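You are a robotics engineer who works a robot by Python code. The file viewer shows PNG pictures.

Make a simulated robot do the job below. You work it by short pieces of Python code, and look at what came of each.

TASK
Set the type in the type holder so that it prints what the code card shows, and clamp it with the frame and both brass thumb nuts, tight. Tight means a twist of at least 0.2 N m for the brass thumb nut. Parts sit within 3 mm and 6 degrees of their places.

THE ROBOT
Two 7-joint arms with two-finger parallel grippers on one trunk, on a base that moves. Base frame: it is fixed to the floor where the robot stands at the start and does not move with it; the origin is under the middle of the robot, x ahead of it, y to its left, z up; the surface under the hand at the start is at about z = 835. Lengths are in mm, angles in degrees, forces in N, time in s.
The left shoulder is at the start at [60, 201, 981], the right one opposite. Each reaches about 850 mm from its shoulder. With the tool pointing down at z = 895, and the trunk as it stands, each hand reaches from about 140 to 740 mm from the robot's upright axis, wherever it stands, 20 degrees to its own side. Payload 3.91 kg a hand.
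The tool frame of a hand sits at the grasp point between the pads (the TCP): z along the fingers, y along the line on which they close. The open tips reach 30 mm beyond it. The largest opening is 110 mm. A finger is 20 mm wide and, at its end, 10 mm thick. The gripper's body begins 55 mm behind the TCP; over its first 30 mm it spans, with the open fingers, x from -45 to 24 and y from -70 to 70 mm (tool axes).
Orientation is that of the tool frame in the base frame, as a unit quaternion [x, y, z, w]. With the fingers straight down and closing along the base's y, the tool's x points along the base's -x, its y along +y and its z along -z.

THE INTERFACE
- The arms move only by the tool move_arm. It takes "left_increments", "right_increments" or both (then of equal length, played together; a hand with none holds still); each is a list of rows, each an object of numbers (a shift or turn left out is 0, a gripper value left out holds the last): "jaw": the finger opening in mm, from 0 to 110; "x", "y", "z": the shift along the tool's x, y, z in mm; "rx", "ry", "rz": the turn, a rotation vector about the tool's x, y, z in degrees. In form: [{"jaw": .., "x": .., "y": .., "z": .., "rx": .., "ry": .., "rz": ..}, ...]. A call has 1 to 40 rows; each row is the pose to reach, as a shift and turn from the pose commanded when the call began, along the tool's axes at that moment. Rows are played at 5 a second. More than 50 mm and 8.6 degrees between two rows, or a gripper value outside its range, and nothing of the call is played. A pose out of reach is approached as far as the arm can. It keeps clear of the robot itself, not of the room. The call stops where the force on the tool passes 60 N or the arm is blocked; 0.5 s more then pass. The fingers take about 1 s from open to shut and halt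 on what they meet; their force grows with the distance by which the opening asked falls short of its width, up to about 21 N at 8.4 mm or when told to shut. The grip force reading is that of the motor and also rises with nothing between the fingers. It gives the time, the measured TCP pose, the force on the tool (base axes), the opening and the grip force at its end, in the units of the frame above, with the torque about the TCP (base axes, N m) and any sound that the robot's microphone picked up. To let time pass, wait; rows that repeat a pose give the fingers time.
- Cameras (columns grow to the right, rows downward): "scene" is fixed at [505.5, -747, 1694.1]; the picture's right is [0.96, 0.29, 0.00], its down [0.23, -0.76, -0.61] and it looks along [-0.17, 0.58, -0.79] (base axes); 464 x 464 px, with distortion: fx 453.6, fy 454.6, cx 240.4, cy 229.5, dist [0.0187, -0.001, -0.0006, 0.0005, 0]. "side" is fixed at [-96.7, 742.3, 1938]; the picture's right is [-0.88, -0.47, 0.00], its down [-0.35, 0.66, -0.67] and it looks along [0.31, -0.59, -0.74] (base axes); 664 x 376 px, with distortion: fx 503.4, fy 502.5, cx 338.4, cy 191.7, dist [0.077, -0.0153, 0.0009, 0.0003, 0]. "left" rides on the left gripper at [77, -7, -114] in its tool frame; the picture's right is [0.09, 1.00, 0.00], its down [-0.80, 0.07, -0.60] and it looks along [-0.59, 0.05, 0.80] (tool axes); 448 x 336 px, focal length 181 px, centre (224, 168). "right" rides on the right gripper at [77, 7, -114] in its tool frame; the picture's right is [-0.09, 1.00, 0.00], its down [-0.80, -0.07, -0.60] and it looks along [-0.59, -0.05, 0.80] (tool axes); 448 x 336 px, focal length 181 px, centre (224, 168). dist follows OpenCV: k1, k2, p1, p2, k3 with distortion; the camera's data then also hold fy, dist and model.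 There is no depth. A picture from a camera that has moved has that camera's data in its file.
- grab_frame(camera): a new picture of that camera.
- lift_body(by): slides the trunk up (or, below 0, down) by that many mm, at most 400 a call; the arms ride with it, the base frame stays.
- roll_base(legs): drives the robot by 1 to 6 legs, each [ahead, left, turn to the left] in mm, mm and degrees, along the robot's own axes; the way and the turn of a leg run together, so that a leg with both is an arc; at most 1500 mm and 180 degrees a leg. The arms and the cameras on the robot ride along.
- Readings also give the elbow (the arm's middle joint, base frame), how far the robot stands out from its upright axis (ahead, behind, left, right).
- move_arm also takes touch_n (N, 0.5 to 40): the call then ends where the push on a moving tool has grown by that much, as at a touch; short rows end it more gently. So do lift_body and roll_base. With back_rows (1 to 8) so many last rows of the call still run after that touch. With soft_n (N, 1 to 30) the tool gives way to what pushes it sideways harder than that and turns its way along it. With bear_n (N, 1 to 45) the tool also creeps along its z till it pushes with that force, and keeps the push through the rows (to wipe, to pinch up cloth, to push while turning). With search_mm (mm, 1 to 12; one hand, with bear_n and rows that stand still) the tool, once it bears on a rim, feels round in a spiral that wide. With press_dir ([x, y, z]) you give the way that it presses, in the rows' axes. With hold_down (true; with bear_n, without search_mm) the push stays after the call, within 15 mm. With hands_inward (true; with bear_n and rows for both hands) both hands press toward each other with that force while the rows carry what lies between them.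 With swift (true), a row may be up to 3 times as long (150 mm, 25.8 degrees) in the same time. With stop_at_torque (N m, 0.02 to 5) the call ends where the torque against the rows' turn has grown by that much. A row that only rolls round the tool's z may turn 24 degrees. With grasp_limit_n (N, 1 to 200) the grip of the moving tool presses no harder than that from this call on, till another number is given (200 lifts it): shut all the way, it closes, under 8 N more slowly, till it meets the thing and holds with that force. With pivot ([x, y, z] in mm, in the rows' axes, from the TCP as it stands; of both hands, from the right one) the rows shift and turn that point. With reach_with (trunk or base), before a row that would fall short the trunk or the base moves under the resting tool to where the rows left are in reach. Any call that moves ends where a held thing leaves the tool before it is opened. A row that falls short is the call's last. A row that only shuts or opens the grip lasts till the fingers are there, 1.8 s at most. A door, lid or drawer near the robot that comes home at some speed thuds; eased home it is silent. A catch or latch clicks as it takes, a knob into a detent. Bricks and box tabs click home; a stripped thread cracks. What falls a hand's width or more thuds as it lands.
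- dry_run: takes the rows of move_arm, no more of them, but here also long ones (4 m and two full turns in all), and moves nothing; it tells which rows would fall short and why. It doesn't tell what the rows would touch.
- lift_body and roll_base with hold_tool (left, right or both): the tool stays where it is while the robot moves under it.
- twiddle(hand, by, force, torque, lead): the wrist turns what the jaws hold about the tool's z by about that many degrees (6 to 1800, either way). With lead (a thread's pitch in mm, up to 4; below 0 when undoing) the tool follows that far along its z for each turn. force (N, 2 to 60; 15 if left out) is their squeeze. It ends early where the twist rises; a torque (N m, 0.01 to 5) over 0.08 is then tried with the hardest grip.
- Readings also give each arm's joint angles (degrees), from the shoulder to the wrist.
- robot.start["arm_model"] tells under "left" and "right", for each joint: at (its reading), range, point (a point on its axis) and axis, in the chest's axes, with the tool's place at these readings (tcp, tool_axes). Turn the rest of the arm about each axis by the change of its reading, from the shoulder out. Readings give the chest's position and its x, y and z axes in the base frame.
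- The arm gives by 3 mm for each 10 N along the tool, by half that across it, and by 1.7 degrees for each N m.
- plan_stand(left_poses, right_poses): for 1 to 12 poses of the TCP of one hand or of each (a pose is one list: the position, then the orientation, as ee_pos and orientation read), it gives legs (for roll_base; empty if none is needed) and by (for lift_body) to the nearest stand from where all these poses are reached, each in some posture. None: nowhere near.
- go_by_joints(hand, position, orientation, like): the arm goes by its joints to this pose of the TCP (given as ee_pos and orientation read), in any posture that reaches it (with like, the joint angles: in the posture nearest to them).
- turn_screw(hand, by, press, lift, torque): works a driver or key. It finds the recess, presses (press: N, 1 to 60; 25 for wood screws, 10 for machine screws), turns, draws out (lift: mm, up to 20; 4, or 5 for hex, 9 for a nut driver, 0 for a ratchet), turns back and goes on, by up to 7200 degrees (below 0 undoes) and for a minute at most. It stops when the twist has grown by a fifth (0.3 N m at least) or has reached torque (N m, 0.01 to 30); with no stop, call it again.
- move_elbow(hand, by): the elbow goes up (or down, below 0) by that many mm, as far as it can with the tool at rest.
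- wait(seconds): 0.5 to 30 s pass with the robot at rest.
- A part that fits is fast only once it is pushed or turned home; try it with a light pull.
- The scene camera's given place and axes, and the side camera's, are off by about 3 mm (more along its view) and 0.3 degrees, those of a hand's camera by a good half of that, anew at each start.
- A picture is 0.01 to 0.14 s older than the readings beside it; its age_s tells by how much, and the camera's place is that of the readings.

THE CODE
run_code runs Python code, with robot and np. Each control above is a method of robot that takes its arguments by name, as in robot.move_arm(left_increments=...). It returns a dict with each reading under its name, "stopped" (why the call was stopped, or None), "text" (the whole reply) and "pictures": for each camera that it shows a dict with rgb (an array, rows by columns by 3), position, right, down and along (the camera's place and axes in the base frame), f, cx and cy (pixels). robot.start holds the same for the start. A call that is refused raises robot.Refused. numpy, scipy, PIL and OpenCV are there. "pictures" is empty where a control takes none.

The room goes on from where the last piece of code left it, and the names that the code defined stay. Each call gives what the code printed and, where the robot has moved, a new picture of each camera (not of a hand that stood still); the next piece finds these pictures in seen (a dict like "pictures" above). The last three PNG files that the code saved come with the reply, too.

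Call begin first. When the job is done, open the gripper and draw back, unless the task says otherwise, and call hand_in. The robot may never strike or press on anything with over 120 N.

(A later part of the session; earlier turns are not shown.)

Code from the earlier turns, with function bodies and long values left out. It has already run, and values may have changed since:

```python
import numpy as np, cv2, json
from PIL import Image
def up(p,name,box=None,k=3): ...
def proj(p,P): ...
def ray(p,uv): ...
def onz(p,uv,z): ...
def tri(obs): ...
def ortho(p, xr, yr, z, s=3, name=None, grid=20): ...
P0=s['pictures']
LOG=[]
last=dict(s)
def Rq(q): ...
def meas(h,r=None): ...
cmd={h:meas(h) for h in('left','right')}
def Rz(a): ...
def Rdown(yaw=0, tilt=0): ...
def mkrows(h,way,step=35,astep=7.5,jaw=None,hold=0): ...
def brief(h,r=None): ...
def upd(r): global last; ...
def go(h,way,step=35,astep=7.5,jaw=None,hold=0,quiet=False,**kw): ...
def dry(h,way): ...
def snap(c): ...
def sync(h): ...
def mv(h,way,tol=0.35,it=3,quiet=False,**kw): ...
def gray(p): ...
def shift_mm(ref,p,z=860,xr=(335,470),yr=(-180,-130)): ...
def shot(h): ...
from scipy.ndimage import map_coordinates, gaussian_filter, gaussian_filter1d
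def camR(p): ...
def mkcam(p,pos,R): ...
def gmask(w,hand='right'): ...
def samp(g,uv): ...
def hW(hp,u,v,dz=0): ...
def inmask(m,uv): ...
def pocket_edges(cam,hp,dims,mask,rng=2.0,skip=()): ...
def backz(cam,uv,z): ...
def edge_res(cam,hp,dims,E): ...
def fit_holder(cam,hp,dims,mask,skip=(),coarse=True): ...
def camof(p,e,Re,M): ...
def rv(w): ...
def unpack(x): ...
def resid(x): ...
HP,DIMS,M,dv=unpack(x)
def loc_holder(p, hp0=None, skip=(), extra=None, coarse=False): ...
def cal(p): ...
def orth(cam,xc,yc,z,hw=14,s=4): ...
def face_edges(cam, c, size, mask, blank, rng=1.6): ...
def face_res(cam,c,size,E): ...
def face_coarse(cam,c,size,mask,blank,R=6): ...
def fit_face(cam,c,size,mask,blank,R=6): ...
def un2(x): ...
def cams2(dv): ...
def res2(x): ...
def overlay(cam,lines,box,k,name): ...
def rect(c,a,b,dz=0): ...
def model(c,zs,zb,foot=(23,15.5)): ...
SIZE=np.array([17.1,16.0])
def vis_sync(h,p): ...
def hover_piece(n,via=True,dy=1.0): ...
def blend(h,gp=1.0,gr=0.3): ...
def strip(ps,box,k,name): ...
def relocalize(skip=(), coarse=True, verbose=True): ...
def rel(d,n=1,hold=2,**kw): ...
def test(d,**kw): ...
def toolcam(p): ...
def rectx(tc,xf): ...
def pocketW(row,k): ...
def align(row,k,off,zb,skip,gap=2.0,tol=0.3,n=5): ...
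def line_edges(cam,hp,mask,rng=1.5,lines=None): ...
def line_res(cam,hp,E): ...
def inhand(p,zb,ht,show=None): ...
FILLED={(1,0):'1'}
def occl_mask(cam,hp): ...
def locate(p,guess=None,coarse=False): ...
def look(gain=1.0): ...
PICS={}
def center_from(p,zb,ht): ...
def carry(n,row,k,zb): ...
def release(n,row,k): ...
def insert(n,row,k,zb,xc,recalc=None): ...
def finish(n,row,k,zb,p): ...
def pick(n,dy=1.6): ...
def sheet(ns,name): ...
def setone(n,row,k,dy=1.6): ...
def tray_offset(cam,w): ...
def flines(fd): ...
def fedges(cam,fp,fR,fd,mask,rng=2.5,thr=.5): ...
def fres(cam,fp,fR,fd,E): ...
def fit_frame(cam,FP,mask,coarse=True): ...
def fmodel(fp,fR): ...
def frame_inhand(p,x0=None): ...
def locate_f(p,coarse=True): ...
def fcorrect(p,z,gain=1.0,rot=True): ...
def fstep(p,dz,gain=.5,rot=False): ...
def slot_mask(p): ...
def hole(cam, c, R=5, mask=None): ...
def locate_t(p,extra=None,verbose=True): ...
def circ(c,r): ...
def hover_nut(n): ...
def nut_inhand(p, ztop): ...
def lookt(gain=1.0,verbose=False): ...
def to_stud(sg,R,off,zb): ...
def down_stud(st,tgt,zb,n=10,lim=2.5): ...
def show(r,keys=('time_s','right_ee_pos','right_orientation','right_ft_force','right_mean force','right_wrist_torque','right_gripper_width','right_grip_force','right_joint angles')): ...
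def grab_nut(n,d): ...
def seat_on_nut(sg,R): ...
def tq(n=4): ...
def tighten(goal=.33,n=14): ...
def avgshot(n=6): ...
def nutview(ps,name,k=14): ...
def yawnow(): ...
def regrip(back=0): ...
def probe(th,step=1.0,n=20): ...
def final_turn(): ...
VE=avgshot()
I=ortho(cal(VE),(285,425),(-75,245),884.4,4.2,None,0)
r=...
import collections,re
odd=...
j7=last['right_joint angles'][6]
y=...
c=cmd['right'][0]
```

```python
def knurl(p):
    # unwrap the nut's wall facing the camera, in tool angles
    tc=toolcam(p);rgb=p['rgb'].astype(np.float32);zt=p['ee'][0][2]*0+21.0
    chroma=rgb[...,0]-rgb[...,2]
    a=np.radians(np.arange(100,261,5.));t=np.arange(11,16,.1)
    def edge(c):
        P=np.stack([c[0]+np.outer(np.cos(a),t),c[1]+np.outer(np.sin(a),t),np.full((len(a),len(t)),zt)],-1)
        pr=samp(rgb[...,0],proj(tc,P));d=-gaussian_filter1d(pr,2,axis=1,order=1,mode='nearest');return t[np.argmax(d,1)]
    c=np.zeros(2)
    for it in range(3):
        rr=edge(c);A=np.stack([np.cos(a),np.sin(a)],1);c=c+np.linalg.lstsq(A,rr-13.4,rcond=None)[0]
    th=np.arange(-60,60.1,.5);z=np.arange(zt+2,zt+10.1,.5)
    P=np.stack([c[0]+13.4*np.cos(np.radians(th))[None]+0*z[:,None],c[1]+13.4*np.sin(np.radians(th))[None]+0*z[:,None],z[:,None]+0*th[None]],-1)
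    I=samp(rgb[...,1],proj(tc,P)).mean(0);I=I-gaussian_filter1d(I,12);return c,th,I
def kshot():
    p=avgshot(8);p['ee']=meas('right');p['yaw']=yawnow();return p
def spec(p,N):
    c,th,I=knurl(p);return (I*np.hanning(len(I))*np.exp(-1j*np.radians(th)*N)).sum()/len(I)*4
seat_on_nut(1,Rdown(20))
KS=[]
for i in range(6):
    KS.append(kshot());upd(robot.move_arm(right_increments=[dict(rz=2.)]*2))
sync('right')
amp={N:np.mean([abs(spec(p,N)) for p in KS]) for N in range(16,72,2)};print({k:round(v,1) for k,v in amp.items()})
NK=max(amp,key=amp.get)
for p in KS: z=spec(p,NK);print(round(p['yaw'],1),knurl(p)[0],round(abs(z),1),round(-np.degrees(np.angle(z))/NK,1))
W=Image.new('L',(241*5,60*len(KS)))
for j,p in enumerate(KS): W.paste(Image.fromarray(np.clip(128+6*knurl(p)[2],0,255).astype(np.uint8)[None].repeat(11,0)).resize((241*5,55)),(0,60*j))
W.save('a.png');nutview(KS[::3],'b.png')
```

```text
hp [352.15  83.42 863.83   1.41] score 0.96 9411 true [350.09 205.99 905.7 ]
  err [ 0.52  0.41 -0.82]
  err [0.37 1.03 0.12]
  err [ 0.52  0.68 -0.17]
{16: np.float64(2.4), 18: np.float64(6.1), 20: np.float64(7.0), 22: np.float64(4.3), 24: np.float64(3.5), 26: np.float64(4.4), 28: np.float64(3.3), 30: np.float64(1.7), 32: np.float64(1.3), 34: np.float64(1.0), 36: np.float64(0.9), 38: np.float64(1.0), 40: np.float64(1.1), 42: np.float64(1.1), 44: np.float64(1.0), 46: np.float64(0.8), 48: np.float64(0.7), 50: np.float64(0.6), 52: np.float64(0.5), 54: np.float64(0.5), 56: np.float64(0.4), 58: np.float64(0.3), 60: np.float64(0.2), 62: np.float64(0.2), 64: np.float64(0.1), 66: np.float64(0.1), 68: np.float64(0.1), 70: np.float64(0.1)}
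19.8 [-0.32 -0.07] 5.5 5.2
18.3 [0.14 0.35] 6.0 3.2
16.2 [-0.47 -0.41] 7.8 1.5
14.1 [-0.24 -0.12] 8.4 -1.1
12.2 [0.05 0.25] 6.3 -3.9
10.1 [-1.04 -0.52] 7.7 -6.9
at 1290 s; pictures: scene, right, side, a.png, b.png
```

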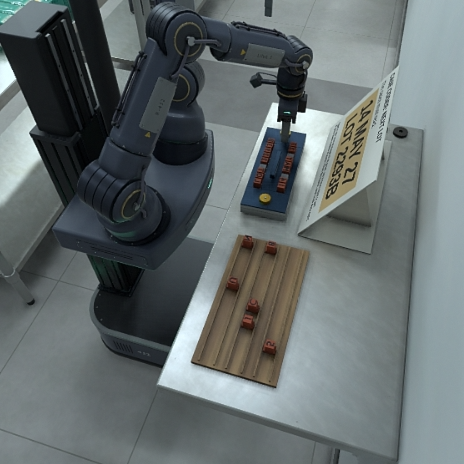

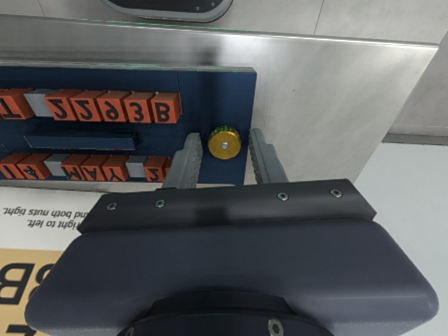

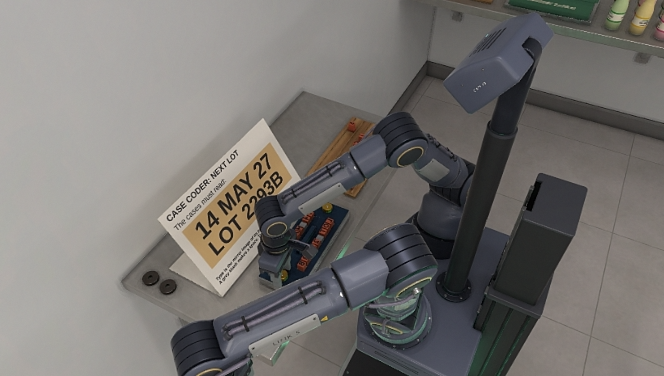

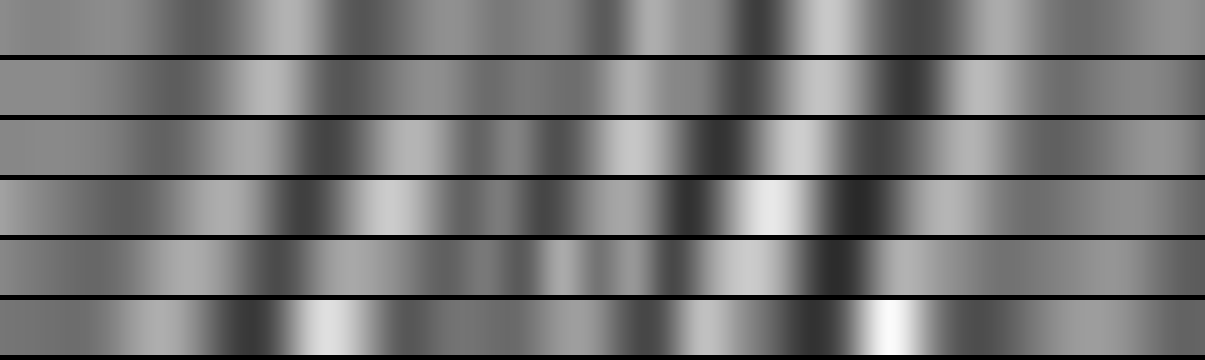

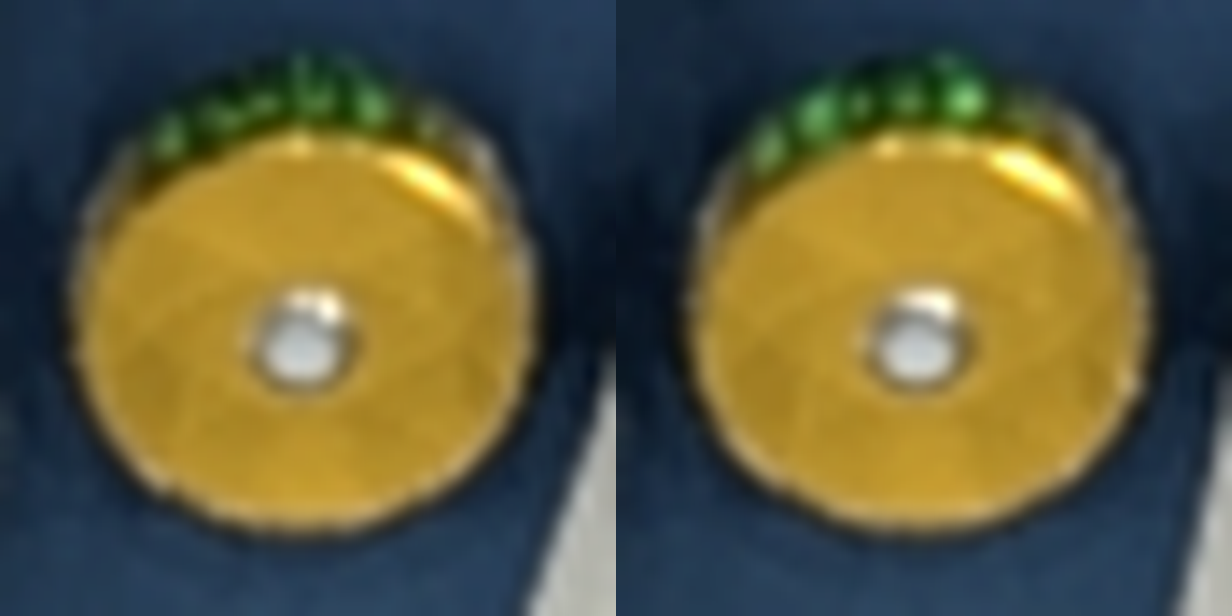

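```python
def phase():
    p=kshot();z=spec(p,20);return round((-np.degrees(np.angle(z))/20-p['yaw'])%18,1),round(abs(z),1),round(p['yaw'],1),knurl(p)[0]
def trial(a=6.,n=3):
    r=upd(robot.move_arm(right_increments=[dict(jaw=0.)]*4,grasp_limit_n=200))
    r=upd(robot.move_arm(right_increments=[dict(rz=a*i/n) for i in range(1,n+1)]))
    out=(r['right_wrist_torque'][2],r['right_grip_force'],r['right_gripper_width'],r['right_ft_force'])
    upd(robot.move_arm(right_increments=[dict(jaw=42.)]*3))
    m=int(np.ceil(a/15));upd(robot.move_arm(right_increments=[dict(rz=-a*i/m) for i in range(1,m+1)]+[dict(rz=-a)]))
    return out
upd(robot.move_arm(right_increments=[dict(rz=-6.)]*2))
print(phase())
for i in range(6): print(trial(),phase())
sync('right')
```

```text
(np.float64(2.1), np.float64(6.6), np.float64(14.1), array([-0.29,  0.54]))
(0.21, 20.8, 25.8, [0.4, 0.8, 0.4]) (np.float64(3.5), np.float64(7.9), np.float64(14.1), array([0.01, 0.73]))
(0.15, 20.9, 25.9, [-0.4, 2.8, 2.1]) (np.float64(3.1), np.float64(7.5), np.float64(14.0), array([-1.16, -0.03]))
(0.23, 20.6, 25.8, [-0.1, 0.7, 1.4]) (np.float64(2.8), np.float64(6.8), np.float64(14.0), array([-0.82,  0.27]))
(0.24, 21.3, 26.0, [-1.2, 2.1, -0.1]) (np.float64(3.7), np.float64(6.4), np.float64(14.0), array([-1.19,  0.33]))
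(0.22, 21.2, 25.5, [-0.2, 1.8, 1.8]) (np.float64(3.6), np.float64(7.6), np.float64(14.4), array([-1.09,  0.47]))
(0.23, 20.8, 25.8, [-1.1, 0.9, 0.1]) (np.float64(2.6), np.float64(6.1), np.float64(13.9), array([-0.89,  0.3 ]))
at 1315 s; pictures: scene, right, side
```

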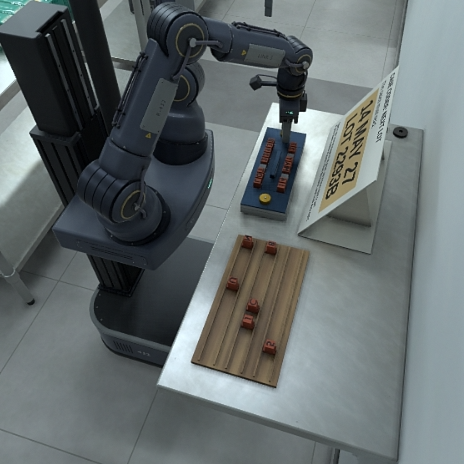

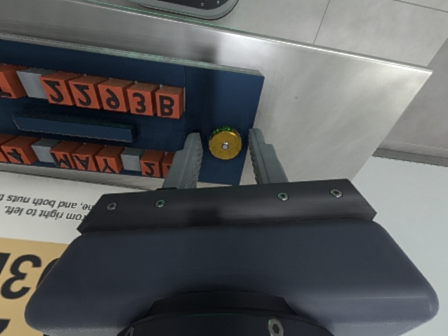

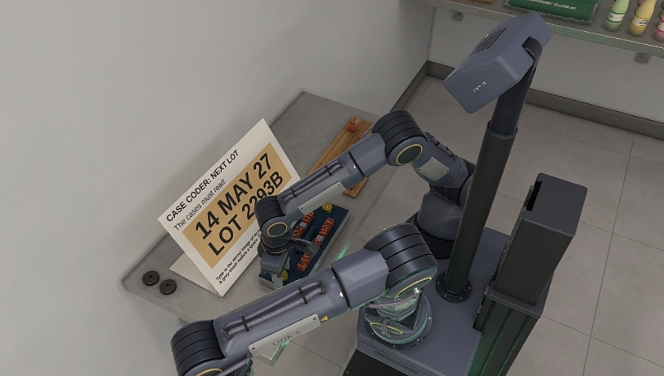

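```python
c=cmd['right'][0];go('right',[([c[0],c[1],945],None)],step=8,hold=1,quiet=True)
st=hW(HP,0.,-122.,16);R=Rdown(-10)
go('right',[([st[0],st[1],945],R)],jaw=42,hold=2,quiet=True);blend('right',1,.8)
seat_on_nut(-1,R)
print(phase())
for i in range(5): print(trial(),phase())
sync('right')
c=cmd['right'][0];go('right',[([c[0],c[1],945],None)],step=8,hold=1,quiet=True)
go('right',[([400,84,960],Rdown(0))],jaw=110,hold=2);blend('right',1,.8)
VE=avgshot();VE['ee']=meas('right');locate_t(VE)
cam=cal(VE);hp=VE['hp']
print([ (n,np.round((fit_face(cam,np.r_[hW(hp,row*30.,(k-4)*19.,14 if n[0]=='_' else 20),hp[3]],SIZE,gmask(110),n[0]=='_',1)[0][:2]-hW(hp,row*30.,(k-4)*19.)[:2]),1).tolist()) for (row,k),n in FILLED.items()])
print('frame',fit_frame(cam,hp+[0,0,3.1,0],gmask(110),False),'holder',hp)
ortho(cam,(285,425),(-75,245),884.4,4.2,None,0).transpose(Image.FLIP_LEFT_RIGHT).save('b.png')
```

```text
hp [352.56  84.27 864.32   1.52] score 0.94 8774 true [356.19 -38.65 905.91]
  err [-0.88  0.75 -0.43]
  err [-0.75  0.53 -0.69]
  err [0.36 0.6  0.24]
(np.float64(1.8), np.float64(4.5), np.float64(-10.0), array([-0.17, -1.  ]))
(0.18, 20.9, 26.5, [1.4, -2.3, 0.5]) (np.float64(1.6), np.float64(6.9), np.float64(-9.8), array([-0.67, -0.06]))
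(0.07, 21.0, 26.4, [0.2, 1.6, 1.6]) (np.float64(0.8), np.float64(6.1), np.float64(-9.5), array([-0.49, -0.05]))
(0.15, 21.2, 26.4, [-0.7, 0.8, 1.9]) (np.float64(2.0), np.float64(6.1), np.float64(-9.8), array([ 0.39, -0.64]))
(0.17, 21.7, 26.5, [0.1, -2.6, 0.6]) (np.float64(1.7), np.float64(5.3), np.float64(-9.8), array([ 0.41, -0.01]))
(0.15, 21.3, 26.6, [-0.1, -2.7, 0.2]) (np.float64(1.1), np.float64(6.4), np.float64(-9.9), array([-0.09, -0.22]))
right t 1347.6 pos [397.7  82.7 961.6] err [-2.3 -1.3  1.6] [ 0.    0.   -0.11] F [0.9, 0.1, -0.2] T [-0.03, 0.01, -0.01] w 109.6 g 0.0 stop None
  hp [352.29  84.27 864.57   1.46] score 0.99 14415 true [398.47  82.29 961.46]
[('1', [-0.3, 0.0]), ('L', [-0.0, -0.1]), ('4', [-0.2, 0.3]), ('O', [0.2, 0.0]), ('_a', [0.3, 0.3]), ('T', [-0.0, 0.3]), ('M', [-0.2, 0.3]), ('_b', [-0.3, 0.2]), ('A', [0.3, 0.2]), ('2a', [-0.1, 0.1]), ('Y', [0.3, 0.6]), ('2b', [0.1, 0.4]), ('_c', [0.1, 0.2]), ('9', [-0.1, 0.0]), ('2c', [-0.2, 0.2]), ('3', [0.3, 0.2]), ('7', [0.4, 0.2]), ('B', [0.2, 0.3])]
frame (array([352.31,  83.82, 867.81,   1.44]), 243, 46, np.float64(0.4122042608521807)) holder [352.29  84.27 864.57   1.46]
at 1348 s; pictures: scene, right, side, b.png
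```

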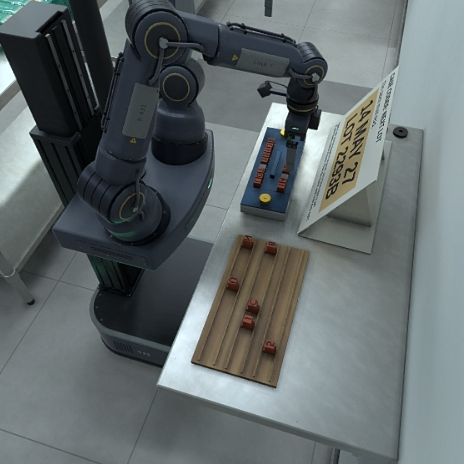

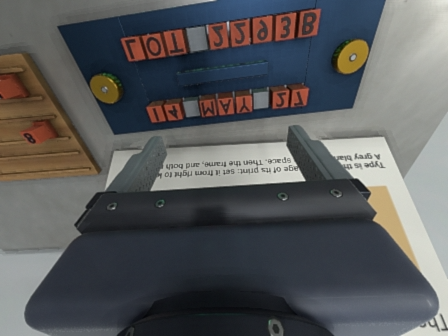

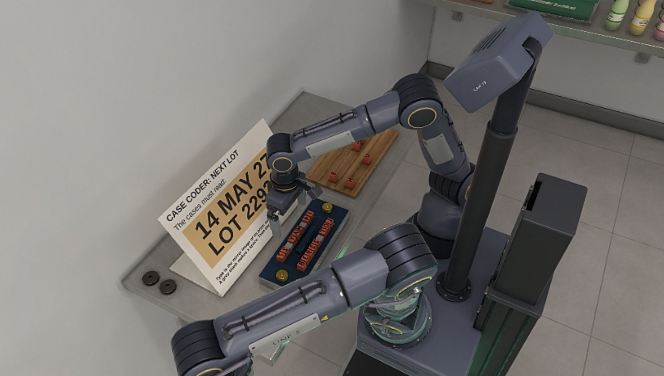

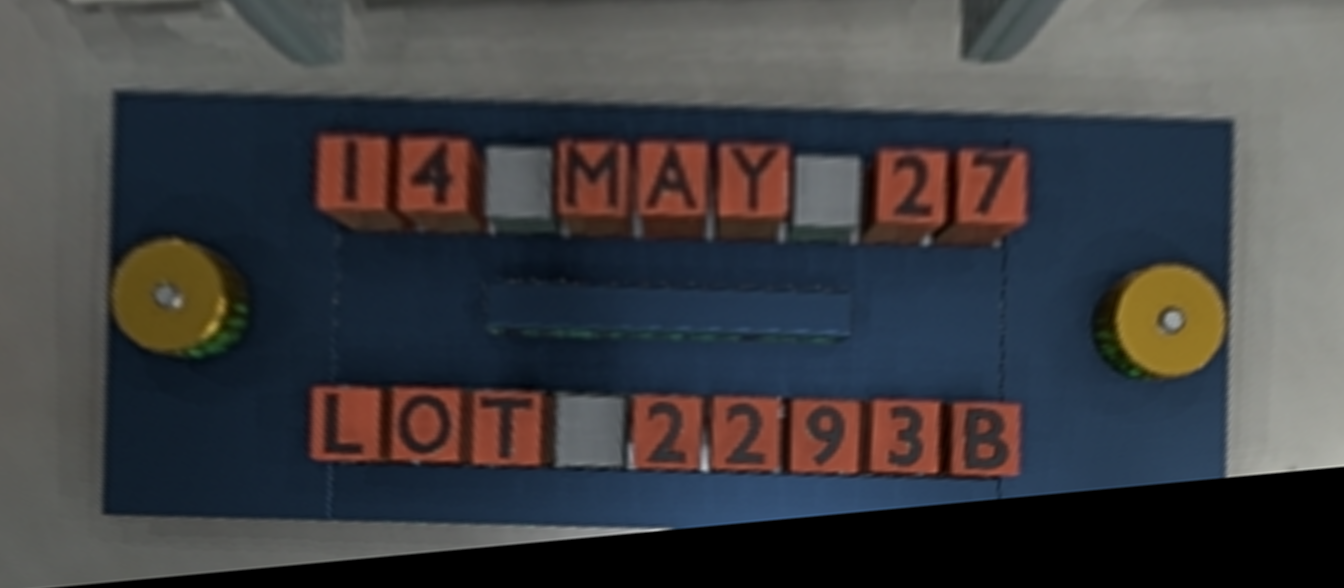

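```python
st=hW(HP,0.,-122.,16);R=Rdown(10)
go('right',[([st[0],st[1],950],R)],jaw=42,hold=2,quiet=True);blend('right',1,.8)
seat_on_nut(-1,R)
for j in range(5):
    print('before',phase()[:3])
    for i in range(2): print('  ',trial()[:3],phase()[:3])
    if j<4: upd(robot.move_arm(right_increments=[dict(rz=10.)]*2))
sync('right')
c=cmd['right'][0];go('right',[([c[0],c[1],950],None)],step=8,hold=1)
```

```text
hp [354.32  84.54 864.49   1.55] score 0.94 6719 true [356.17 -37.92 906.14]
  err [1.03 0.85 0.47]
  err [ 1.14  0.52 -0.47]
  err [-0.1  -0.6   0.26]
before (np.float64(4.5), np.float64(5.7), np.float64(9.6))
   (0.22, 21.8, 25.8) (np.float64(5.4), np.float64(6.0), np.float64(10.0))
   (0.25, 20.9, 25.8) (np.float64(5.8), np.float64(6.0), np.float64(9.6))
before (np.float64(3.5), np.float64(5.2), np.float64(-0.3))
   (0.28, 20.7, 26.3) (np.float64(2.6), np.float64(4.9), np.float64(-0.2))
   (0.22, 20.9, 26.5) (np.float64(3.5), np.float64(4.4), np.float64(-0.1))
before (np.float64(1.8), np.float64(6.2), np.float64(-10.2))
   (0.13, 21.4, 26.2) (np.float64(2.6), np.float64(4.6), np.float64(-10.1))
   (0.13, 20.9, 26.3) (np.float64(1.9), np.float64(5.3), np.float64(-10.2))
before (np.float64(0.3), np.float64(6.0), np.float64(-20.1))
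   (0.13, 20.7, 25.4) (np.float64(1.7), np.float64(5.8), np.float64(-20.0))
   (0.22, 21.4, 25.8) (np.float64(0.4), np.float64(6.2), np.float64(-20.5))
before (np.float64(0.4), np.float64(5.9), np.float64(-30.3))
   (0.2, 22.0, 26.1) (np.float64(0.9), np.float64(10.1), np.float64(-30.1))
   (0.19, 21.0, 26.1) (np.float64(0.1), np.float64(3.4), np.float64(-30.1))
right t 1400.8 pos [356.5 -38.4 950.4] err [-0.5 -0.6  0.4] [ 0.   -0.   -0.03] F [-0.3, 0.0, -0.1] T [0.03, 0.0, 0.01] w 42.3 g 0.0 stop None
at 1401 s; pictures: scene, right, side
```

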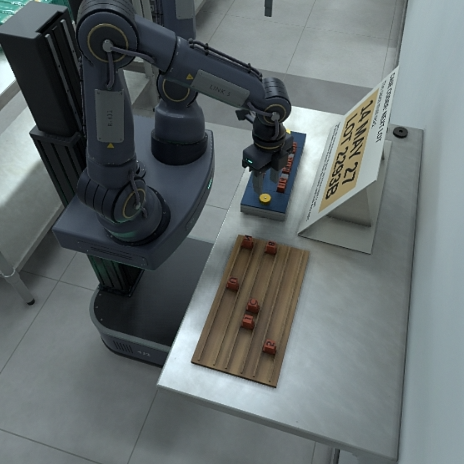

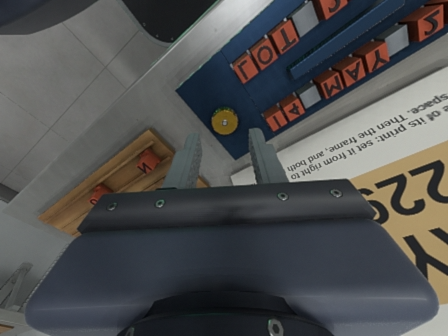

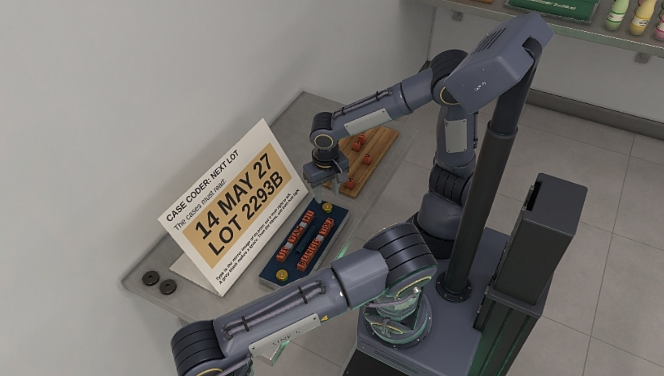

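```python
c=cmd['right'][0]
go('right',[([c[0],c[1],1020],Rdown(0)),([350,-300,1130],Rdown(0))],jaw=110,hold=2)
sd_=snap('side');sc_=snap('scene')
W=Image.new('RGB',(1440,880))
for j,p in enumerate((P0['side'],sd_)): W.paste(Image.fromarray(p['rgb']).crop((115,80,415,370)).resize((720,696),Image.LANCZOS),(720*j,0))
W.crop((0,0,1440,696)).save('a.png')
up(sc_,'b.png',(150,50,440,440),3)
```

```text
right t 1404.5 pos [ 348.7 -300.4 1128.5] err [-1.3 -0.4 -1.5] [ 0.11 -0.23  0.  ] F [-0.6, 0.5, 0.8] T [0.01, -0.02, -0.01] w 109.6 g 0.1 stop None
at 1405 s; pictures: scene, right, side, a.png, b.png
```

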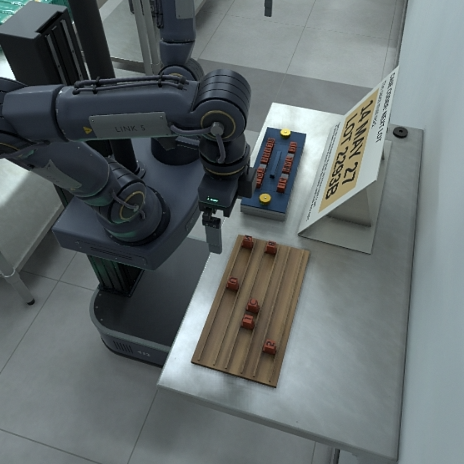

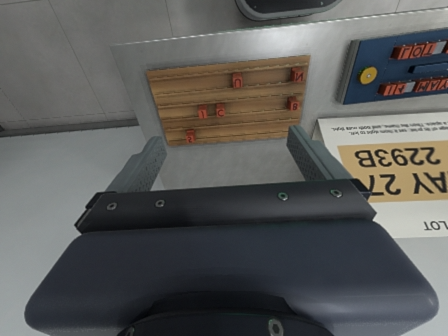

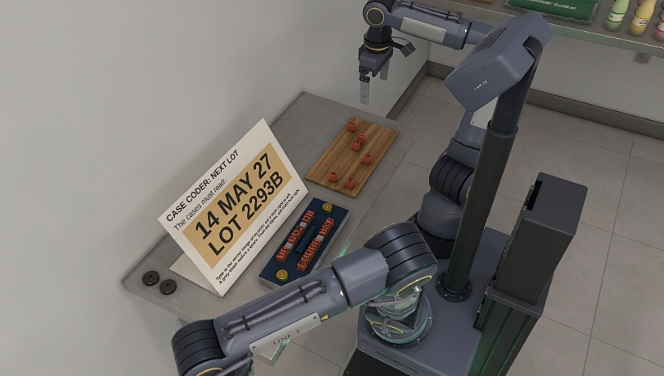

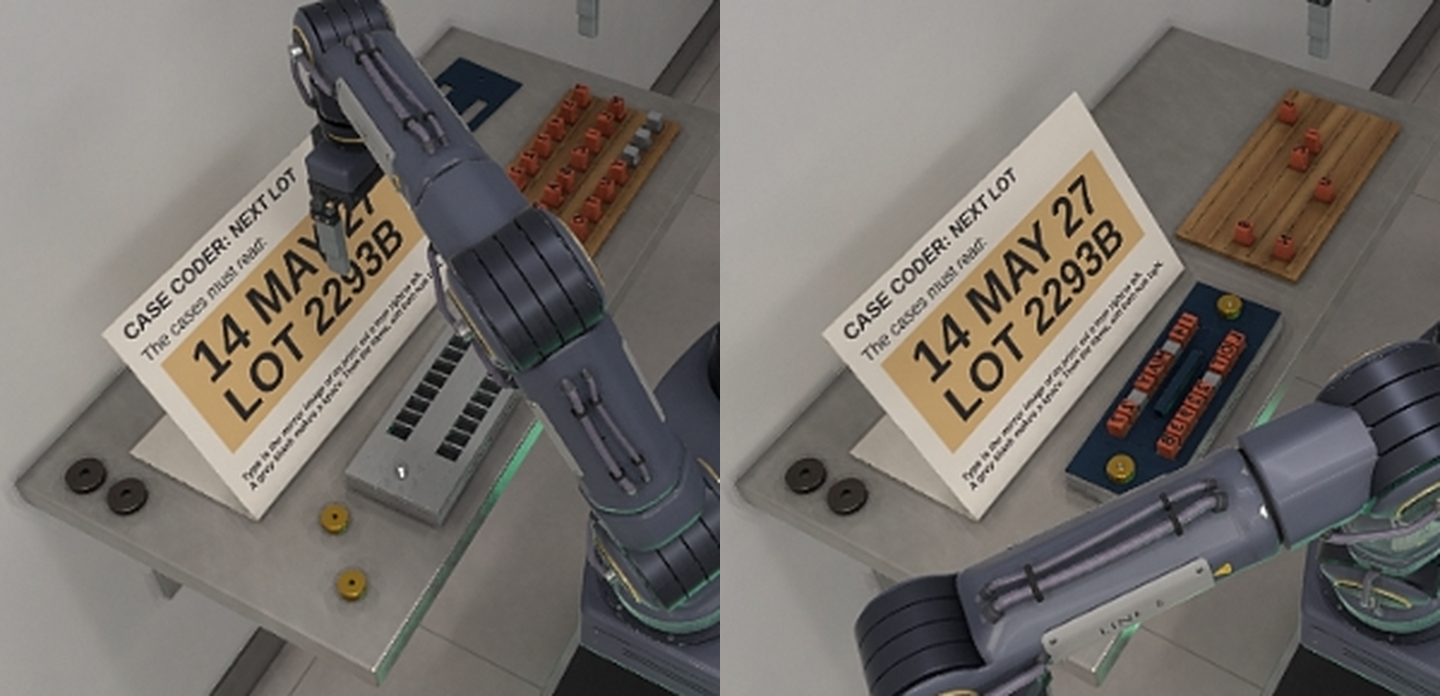

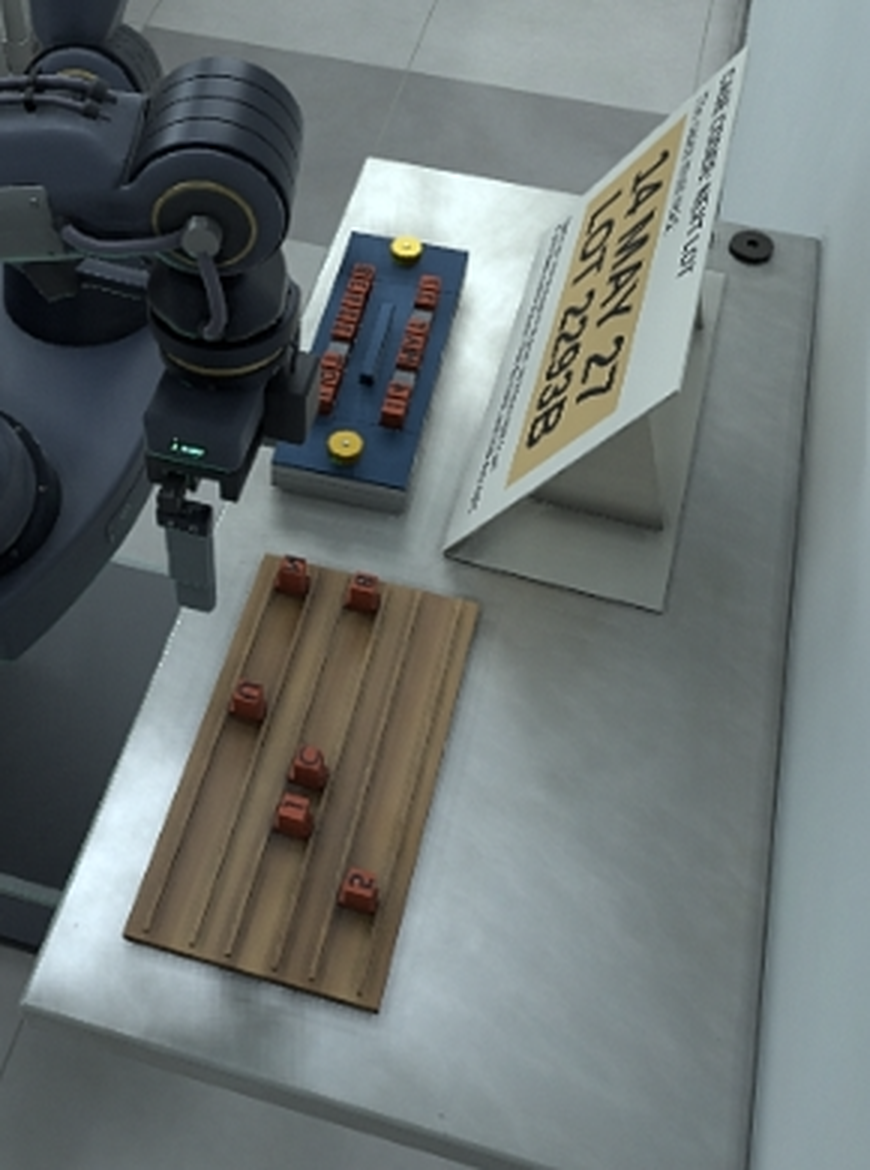

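Request:
hand_in()

```text
Handed in.
```

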